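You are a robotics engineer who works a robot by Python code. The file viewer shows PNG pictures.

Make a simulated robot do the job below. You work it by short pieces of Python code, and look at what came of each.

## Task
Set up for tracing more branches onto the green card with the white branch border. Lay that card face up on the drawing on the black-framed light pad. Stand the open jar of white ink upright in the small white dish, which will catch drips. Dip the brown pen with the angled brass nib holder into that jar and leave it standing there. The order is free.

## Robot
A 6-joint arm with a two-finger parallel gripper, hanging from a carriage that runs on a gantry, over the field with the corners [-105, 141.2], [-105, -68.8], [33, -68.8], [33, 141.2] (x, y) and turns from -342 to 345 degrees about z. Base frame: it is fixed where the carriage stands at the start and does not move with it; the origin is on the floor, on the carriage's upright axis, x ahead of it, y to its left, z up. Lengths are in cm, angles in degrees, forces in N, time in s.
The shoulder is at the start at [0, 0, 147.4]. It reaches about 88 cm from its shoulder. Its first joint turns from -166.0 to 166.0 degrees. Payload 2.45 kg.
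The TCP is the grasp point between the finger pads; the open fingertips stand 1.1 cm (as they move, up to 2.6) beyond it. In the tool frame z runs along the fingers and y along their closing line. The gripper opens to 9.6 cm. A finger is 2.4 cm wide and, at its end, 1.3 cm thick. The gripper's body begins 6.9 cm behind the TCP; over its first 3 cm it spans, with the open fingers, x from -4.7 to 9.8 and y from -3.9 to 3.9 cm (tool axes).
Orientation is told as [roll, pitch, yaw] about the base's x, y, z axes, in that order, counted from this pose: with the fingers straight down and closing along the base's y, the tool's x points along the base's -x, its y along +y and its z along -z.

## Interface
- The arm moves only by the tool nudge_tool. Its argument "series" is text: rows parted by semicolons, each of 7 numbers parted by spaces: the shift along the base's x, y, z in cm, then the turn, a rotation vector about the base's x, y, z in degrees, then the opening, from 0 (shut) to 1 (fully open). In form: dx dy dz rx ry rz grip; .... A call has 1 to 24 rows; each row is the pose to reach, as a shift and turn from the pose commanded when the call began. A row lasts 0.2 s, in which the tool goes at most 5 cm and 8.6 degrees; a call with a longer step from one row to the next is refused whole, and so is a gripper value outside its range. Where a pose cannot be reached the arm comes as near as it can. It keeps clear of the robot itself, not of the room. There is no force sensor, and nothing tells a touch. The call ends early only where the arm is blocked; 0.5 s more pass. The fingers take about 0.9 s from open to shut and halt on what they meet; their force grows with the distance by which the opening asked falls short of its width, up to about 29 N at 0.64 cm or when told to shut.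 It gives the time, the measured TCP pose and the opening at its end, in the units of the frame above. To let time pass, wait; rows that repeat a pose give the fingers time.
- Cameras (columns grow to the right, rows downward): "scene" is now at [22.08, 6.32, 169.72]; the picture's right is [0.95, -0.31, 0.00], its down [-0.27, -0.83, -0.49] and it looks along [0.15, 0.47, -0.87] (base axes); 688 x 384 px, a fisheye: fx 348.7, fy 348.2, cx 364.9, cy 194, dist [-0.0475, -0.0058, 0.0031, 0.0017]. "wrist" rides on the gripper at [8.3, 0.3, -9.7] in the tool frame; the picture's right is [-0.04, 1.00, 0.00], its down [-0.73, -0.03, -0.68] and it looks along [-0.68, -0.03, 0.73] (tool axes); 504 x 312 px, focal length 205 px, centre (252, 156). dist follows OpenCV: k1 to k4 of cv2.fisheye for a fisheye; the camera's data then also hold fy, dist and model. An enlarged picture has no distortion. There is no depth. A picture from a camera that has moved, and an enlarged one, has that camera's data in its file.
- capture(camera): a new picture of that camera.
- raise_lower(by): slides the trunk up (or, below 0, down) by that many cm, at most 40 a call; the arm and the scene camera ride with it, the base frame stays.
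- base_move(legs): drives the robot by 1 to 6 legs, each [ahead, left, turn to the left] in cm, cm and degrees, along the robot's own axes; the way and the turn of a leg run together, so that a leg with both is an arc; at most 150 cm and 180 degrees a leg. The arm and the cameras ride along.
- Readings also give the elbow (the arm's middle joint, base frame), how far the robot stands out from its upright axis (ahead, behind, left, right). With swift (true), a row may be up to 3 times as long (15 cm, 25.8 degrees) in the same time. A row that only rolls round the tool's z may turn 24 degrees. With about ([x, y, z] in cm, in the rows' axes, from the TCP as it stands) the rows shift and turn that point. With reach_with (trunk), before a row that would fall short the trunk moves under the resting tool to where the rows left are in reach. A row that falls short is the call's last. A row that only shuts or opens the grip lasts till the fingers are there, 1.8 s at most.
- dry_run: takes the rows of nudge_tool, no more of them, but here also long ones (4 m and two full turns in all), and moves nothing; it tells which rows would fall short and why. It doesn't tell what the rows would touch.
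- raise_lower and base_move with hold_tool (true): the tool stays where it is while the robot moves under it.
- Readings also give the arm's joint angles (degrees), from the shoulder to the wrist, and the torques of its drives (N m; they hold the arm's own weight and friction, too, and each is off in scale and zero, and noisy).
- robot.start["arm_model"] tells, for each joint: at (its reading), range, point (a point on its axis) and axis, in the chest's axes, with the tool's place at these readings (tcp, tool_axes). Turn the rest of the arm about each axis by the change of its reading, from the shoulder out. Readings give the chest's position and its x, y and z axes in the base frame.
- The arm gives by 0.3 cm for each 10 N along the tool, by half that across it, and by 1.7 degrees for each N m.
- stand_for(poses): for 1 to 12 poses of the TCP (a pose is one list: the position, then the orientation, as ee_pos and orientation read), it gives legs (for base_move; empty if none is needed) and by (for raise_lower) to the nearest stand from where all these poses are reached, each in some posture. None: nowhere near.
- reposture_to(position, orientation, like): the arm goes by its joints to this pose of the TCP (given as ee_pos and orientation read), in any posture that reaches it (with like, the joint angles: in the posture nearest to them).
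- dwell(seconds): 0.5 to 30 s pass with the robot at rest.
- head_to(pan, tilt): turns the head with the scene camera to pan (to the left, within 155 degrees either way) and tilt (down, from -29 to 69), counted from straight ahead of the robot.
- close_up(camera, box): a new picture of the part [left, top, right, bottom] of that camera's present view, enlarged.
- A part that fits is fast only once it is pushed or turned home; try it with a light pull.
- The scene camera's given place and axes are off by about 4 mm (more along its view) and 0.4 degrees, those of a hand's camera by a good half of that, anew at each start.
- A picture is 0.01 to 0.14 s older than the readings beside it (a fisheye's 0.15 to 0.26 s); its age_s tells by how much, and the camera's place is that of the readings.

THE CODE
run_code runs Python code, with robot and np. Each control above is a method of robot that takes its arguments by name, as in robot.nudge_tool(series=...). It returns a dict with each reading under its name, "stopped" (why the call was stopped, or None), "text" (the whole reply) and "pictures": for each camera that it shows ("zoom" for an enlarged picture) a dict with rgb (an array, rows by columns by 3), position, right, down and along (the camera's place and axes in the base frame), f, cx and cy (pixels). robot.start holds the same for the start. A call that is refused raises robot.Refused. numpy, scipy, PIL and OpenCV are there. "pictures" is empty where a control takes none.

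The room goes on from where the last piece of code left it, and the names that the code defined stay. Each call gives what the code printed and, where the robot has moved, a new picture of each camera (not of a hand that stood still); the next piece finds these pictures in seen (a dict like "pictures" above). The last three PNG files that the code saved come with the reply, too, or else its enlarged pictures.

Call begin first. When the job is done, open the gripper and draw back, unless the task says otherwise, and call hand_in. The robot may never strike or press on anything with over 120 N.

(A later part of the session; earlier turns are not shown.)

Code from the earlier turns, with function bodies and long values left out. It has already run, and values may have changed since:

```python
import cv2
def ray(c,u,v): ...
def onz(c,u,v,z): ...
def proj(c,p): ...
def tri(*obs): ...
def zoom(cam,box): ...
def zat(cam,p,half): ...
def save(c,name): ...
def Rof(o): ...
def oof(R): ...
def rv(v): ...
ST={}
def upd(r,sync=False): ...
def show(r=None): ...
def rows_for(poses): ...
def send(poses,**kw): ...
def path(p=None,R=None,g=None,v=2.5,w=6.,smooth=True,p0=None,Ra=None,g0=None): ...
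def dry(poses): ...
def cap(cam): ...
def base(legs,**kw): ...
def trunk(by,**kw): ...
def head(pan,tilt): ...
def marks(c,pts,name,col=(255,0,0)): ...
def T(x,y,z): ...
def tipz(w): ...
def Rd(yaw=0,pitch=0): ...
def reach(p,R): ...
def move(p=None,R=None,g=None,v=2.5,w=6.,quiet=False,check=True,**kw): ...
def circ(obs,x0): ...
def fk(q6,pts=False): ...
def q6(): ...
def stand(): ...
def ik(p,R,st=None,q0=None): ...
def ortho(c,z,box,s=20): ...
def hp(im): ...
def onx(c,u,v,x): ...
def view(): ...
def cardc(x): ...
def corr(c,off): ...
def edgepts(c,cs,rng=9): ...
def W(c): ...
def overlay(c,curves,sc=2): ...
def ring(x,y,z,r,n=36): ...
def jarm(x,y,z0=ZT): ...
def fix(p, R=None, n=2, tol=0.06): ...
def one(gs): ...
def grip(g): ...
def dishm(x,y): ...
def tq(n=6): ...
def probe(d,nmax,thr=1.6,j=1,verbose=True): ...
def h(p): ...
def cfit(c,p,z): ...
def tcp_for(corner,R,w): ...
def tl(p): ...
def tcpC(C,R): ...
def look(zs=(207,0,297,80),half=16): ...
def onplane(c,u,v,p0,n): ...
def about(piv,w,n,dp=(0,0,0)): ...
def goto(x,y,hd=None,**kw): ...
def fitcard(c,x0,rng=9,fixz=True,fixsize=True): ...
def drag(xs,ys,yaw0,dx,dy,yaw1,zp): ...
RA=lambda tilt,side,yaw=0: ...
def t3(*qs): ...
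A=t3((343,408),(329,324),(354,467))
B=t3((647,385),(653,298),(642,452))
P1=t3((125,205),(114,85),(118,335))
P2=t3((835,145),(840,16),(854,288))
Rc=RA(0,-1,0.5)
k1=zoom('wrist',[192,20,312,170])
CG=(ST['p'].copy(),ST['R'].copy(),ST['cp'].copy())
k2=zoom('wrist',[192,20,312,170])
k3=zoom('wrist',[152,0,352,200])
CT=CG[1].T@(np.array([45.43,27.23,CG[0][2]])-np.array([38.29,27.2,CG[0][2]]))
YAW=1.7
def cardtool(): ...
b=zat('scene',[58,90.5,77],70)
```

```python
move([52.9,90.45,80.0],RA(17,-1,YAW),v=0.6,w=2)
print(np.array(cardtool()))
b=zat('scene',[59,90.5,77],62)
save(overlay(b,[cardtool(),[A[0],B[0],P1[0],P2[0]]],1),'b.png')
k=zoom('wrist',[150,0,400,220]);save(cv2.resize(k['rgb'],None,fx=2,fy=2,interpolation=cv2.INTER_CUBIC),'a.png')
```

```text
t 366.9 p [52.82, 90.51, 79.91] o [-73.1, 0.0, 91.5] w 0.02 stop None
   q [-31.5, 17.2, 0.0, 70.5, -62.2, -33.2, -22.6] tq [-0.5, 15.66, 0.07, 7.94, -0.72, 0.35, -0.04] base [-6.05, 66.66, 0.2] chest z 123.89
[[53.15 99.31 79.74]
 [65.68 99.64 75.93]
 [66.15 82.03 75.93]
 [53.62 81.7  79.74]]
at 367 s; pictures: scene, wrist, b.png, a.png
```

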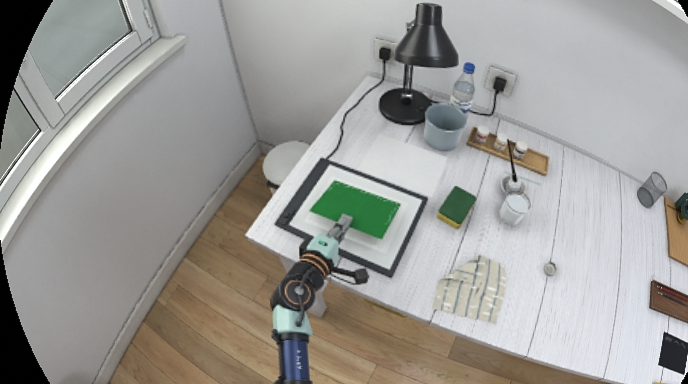

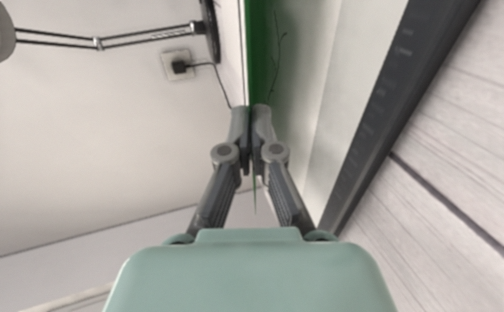

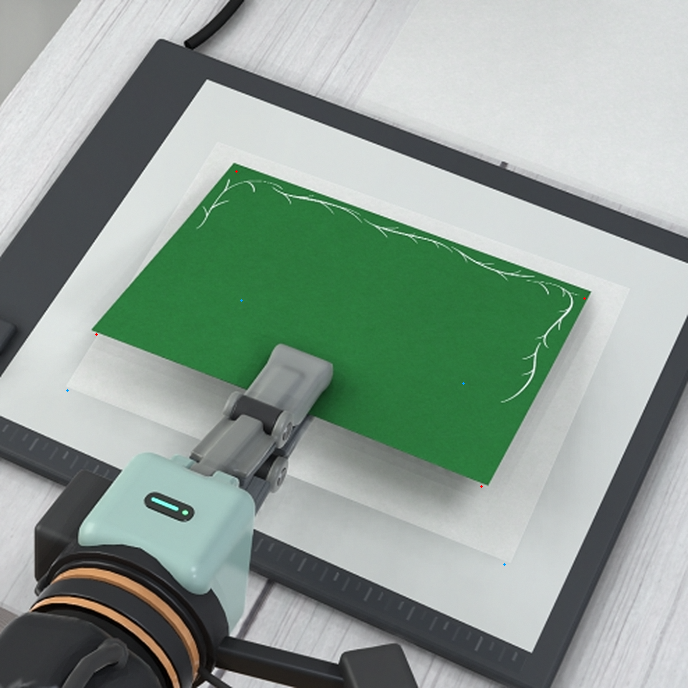

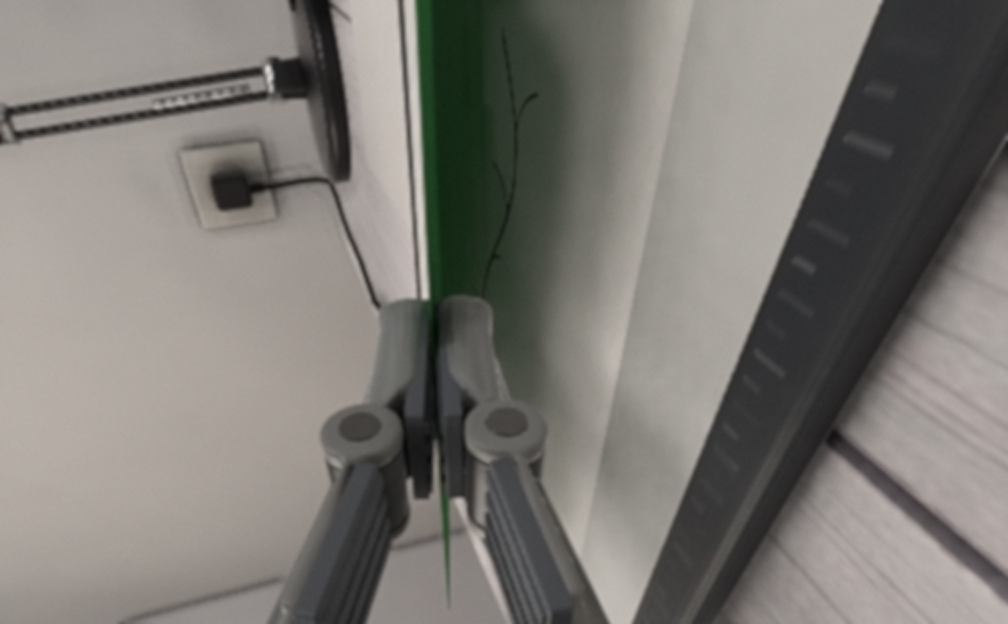

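```python
grip(0.08)
grip(0.23)
b=zat('scene',[59,90.5,77],62);save(b,'a.png')
Ept=ST['cp']+ST['cR']@np.array([0,1.1,0.68]);print(Ept)
axy=rv([0,0,YAW])@np.array([0,1.,0])
ps=about(Ept,axy*33,16);print(reach(*ps[-1][:2]))
low=min((p+R@np.array([0,2.4,2.6]))[2] for p,R,g in ps);print('lowest finger corner',low)
assert low>76.0
send(ps);show()
b=zat('scene',[59,90.5,77],62);save(b,'b.png')
k=zoom('wrist',[150,0,400,220]);save(cv2.resize(k['rgb'],None,fx=2,fy=2,interpolation=cv2.INTER_CUBIC),'c.png')
```

```text
t 367.6 p [52.84, 90.65, 79.99] o [-73.1, 0.0, 91.5] w 0.81 stop None
   q [-31.6, 17.2, 0.0, 70.7, -62.0, -33.3, -22.8] tq [-0.21, 15.28, 0.35, 8.1, -0.7, 0.32, -0.11] base [-6.05, 66.66, 0.2] chest z 123.89
t 368.4 p [52.84, 90.65, 79.98] o [-73.1, 0.0, 91.5] w 2.19 stop None
   q [-31.6, 17.2, 0.0, 70.6, -62.0, -33.3, -22.8] tq [-0.01, 15.12, 0.14, 7.98, -0.65, 0.33, -0.1] base [-6.05, 66.66, 0.2] chest z 123.89
[53.23 90.46 78.75]
(True, 'every row is in reach')
lowest finger corner 76.44282278584826
t 371.8 p [53.49, 90.59, 80.08] o [-40.3, 0.0, 91.8] w 2.19 stop None
   q [-27.2, 29.0, 0.0, 71.9, -18.3, -64.8, -61.7] tq [0.26, 18.02, 0.46, 7.4, -0.38, 0.48, -0.18] base [-6.05, 66.66, 0.2] chest z 123.89
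at 372 s; pictures: scene, wrist, a.png, b.png, c.png
```

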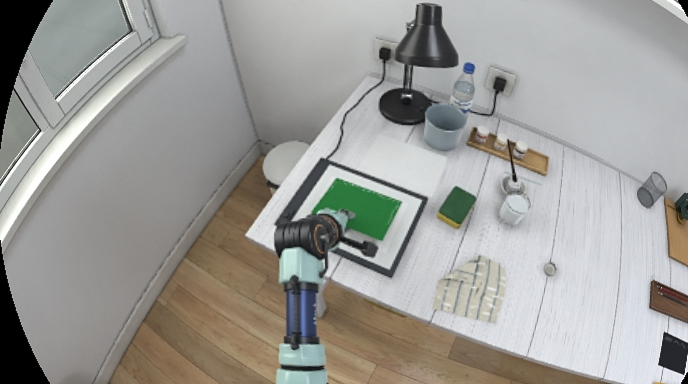

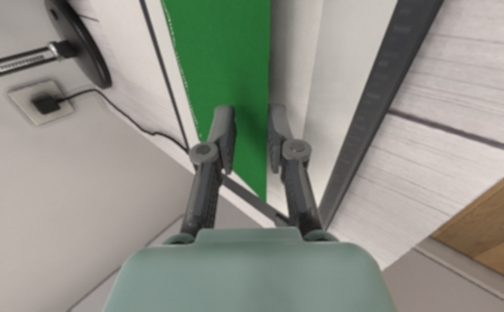

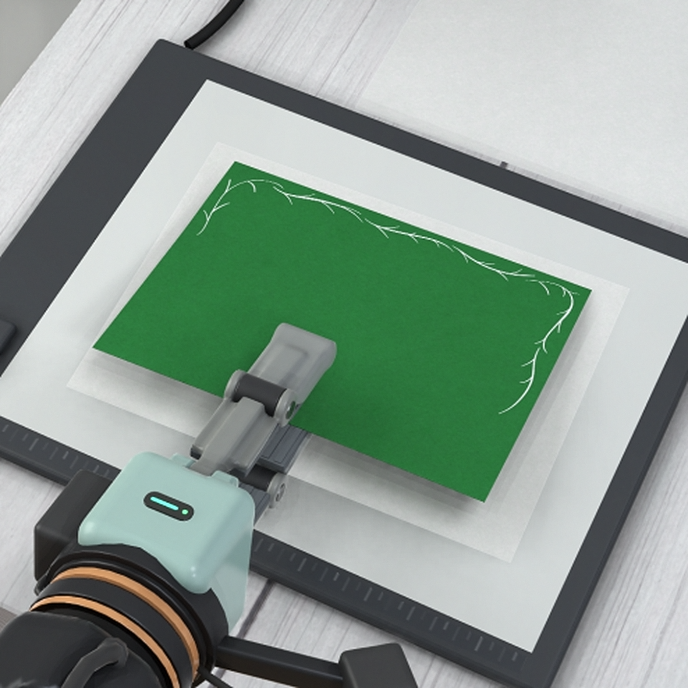

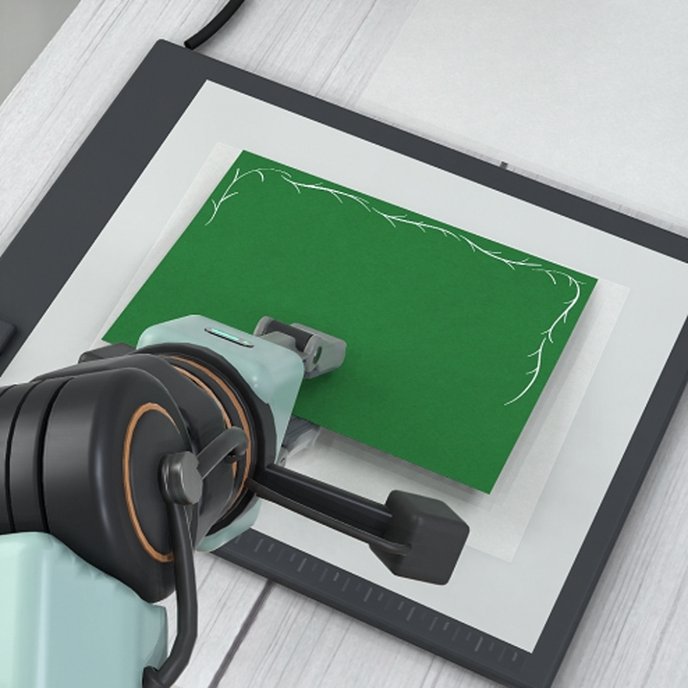

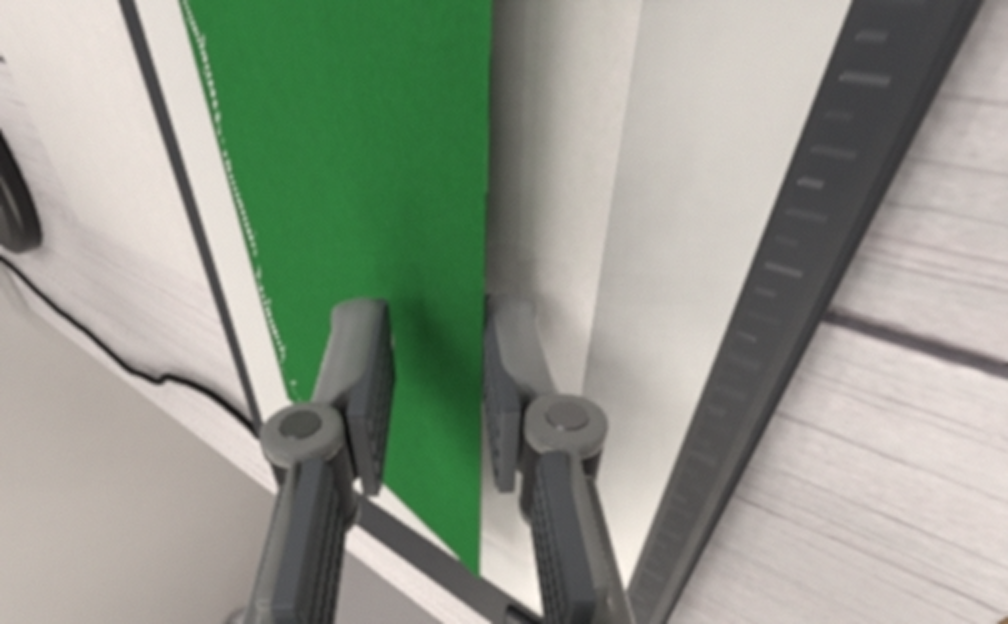

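```python
move(ST['cp']+[-0.4,0,-0.3],v=0.3)
b=zat('scene',[59,90.5,77],62);save(b,'a.png')
move(ST['cp']+[-2.6,0,0],v=0.4)
b=zat('scene',[59,90.5,77],62);save(b,'b.png')
k=zoom('wrist',[150,0,400,220]);save(cv2.resize(k['rgb'],None,fx=2,fy=2,interpolation=cv2.INTER_CUBIC),'c.png')
```

```text
t 372.6 p [53.29, 90.52, 79.72] o [-40.3, 0.0, 91.8] w 2.19 stop None
   q [-27.3, 28.4, 0.0, 72.5, -18.3, -64.8, -61.5] tq [-0.62, 17.24, 0.4, 7.72, -0.42, 0.5, -0.03] base [-6.05, 66.66, 0.2] chest z 123.89
t 374.7 p [50.61, 90.56, 79.65] o [-40.3, 0.0, 91.8] w 2.19 stop None
   q [-28.8, 24.2, 0.0, 79.1, -18.8, -67.6, -60.9] tq [-0.54, 16.58, 0.1, 7.89, -0.46, 0.52, -0.05] base [-6.05, 66.66, 0.2] chest z 123.89
at 375 s; pictures: scene, wrist, a.png, b.png, c.png
```

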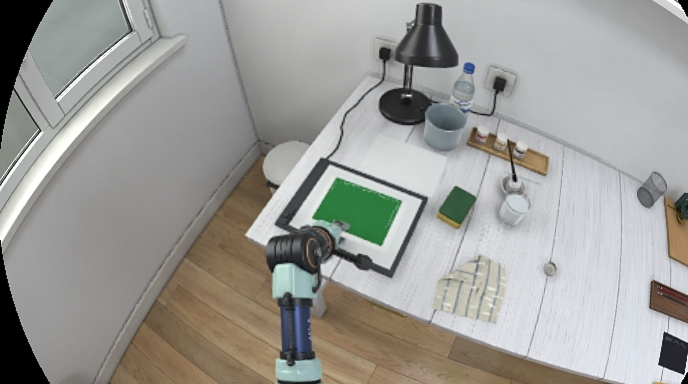

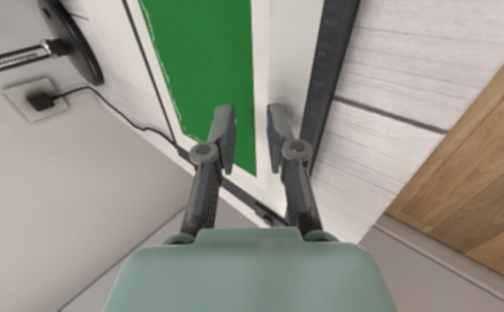

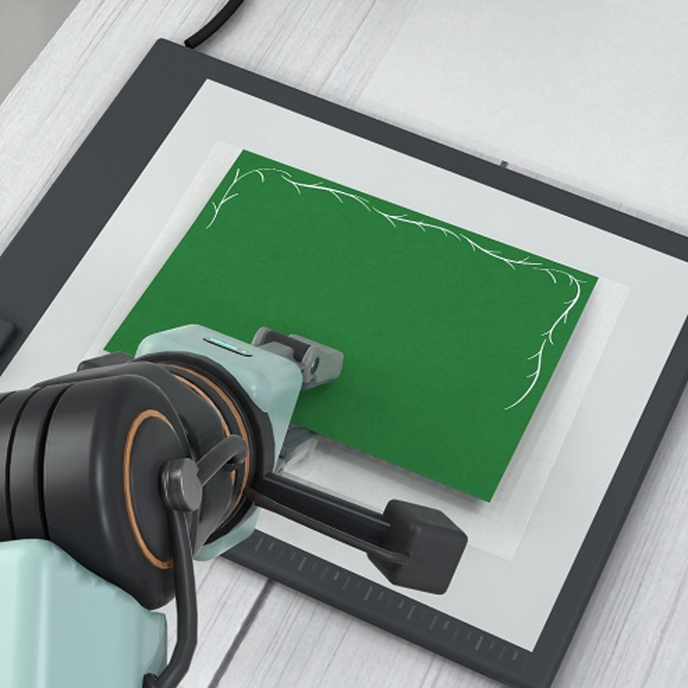

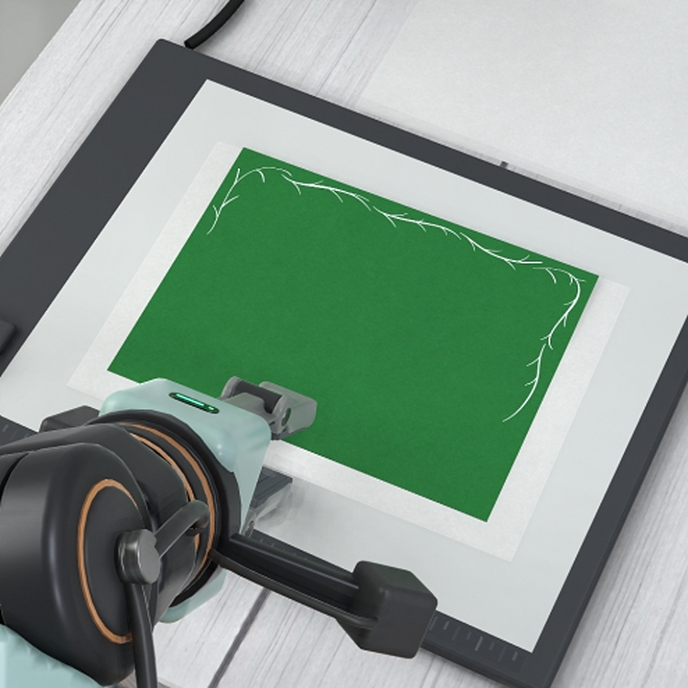

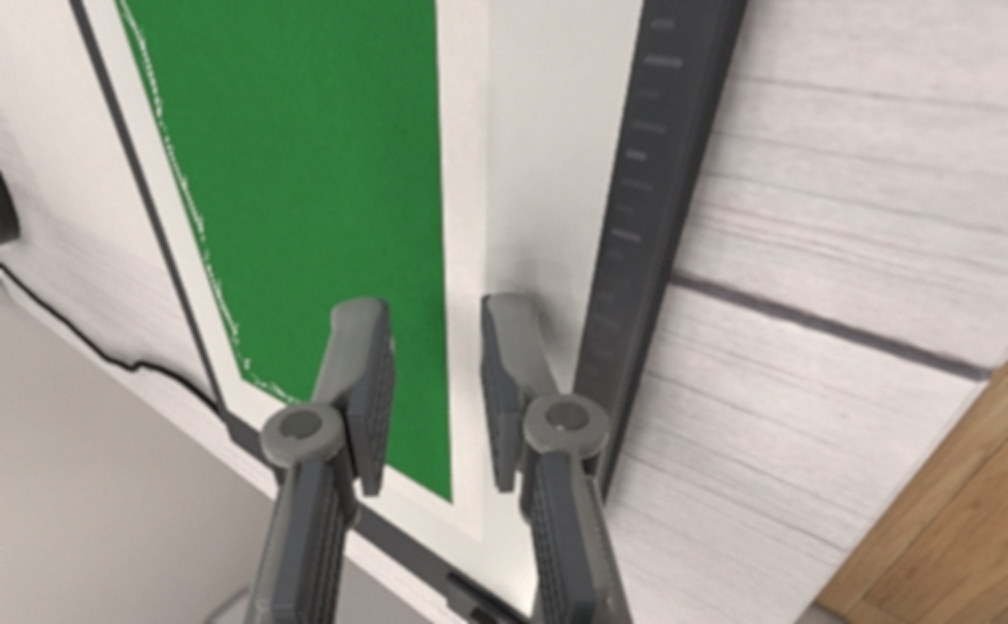

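```python
move(ST['cp']+[-3,0,5],v=1.2)
move([38,84,92],RA(45,-1,0),g=1,v=2.5)
trunk(20)
goto(-6,40,0)
head(15,62)
robot.dwell(seconds=3)
F=cap('scene')
f1=zat('scene',[59.6,90.5,75.8],45)
f2=zat('scene',[84,57,80],30)
f3=zoom('scene',[90,0,560,330])
save(f1,'a.png');save(f2,'b.png');save(f3,'c.png')
```

```text
t 376.5 p [47.65, 90.48, 84.63] o [-40.3, 0.0, 91.8] w 2.19 stop None
   q [-30.6, 21.6, 0.0, 92.8, -18.9, -78.5, -62.9] tq [-0.75, 16.2, 0.5, 7.27, -0.51, 0.53, -0.01] base [-6.05, 66.66, 0.2] chest z 123.89
t 378.5 p [38.06, 84.13, 92.01] o [-45.3, -0.2, 90.1] w 9.58 stop None
   q [-31.5, 7.9, 0.0, 125.6, -21.9, -92.5, -67.4] tq [0.32, 11.04, 0.46, 6.11, -0.36, 0.56, -0.15] base [-6.05, 66.66, 0.2] chest z 123.89
t 381.6 p [38.07, 84.12, 111.94] o [-45.2, -0.1, 90.1] w 9.58 stop None
   q [-31.5, 7.8, 0.0, 125.4, -22.0, -92.5, -67.3] tq [-0.2, 11.35, 0.31, 6.84, -0.38, 0.59, -0.15] base [-6.05, 66.66, 0.2] chest z 143.89
t 383.3 p [38.14, 57.34, 111.94] o [-45.3, -0.2, 90.3] w 9.58 stop None
   q [-31.5, 7.9, 0.0, 125.5, -21.8, -92.5, -67.3] tq [-0.91, 11.75, 0.34, 6.46, -0.38, 0.64, -0.06] base [-5.66, 39.92, 0.8] chest z 143.98
at 387 s; pictures: scene, wrist, a.png, b.png, c.png
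```

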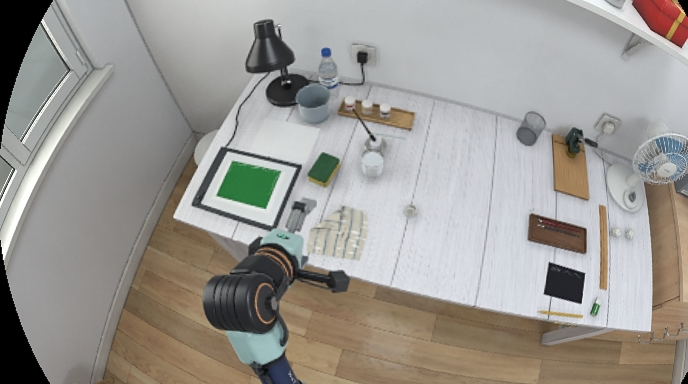

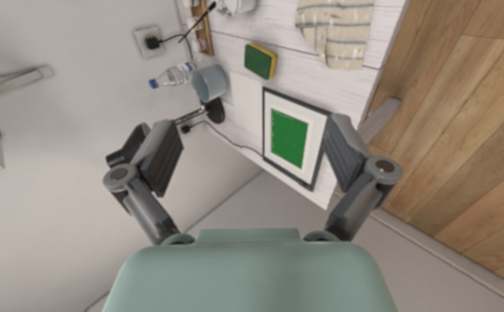

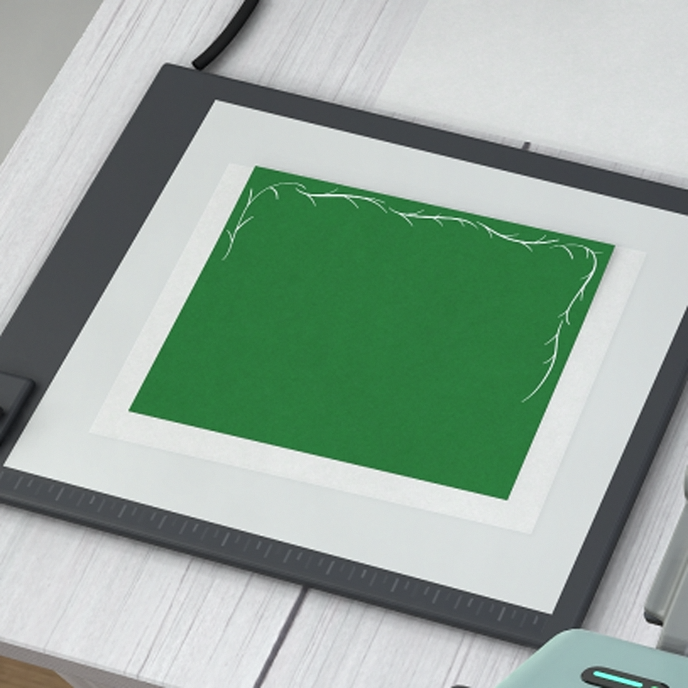

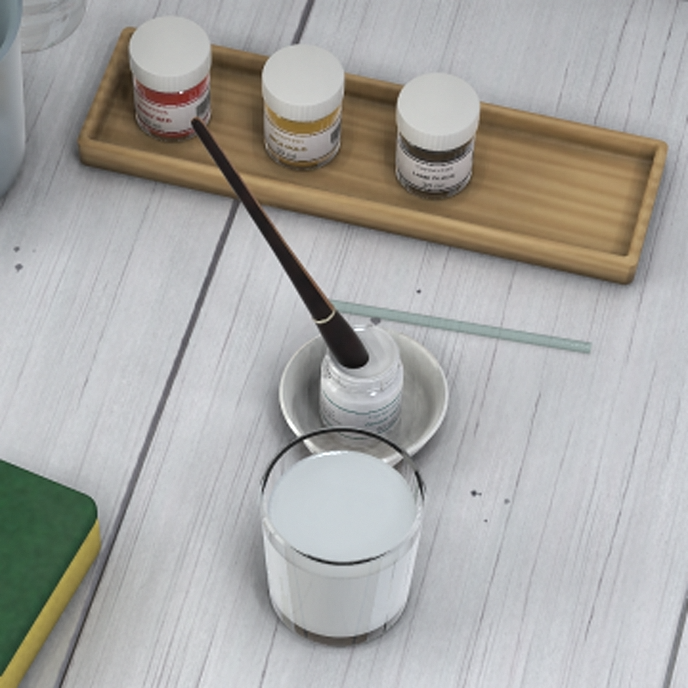

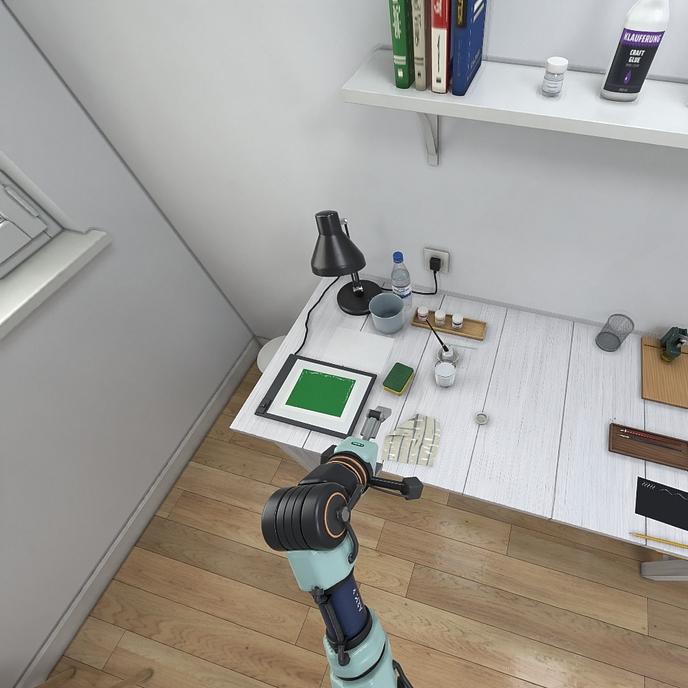

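Request:
hand_in()

```text
Handed in.
```

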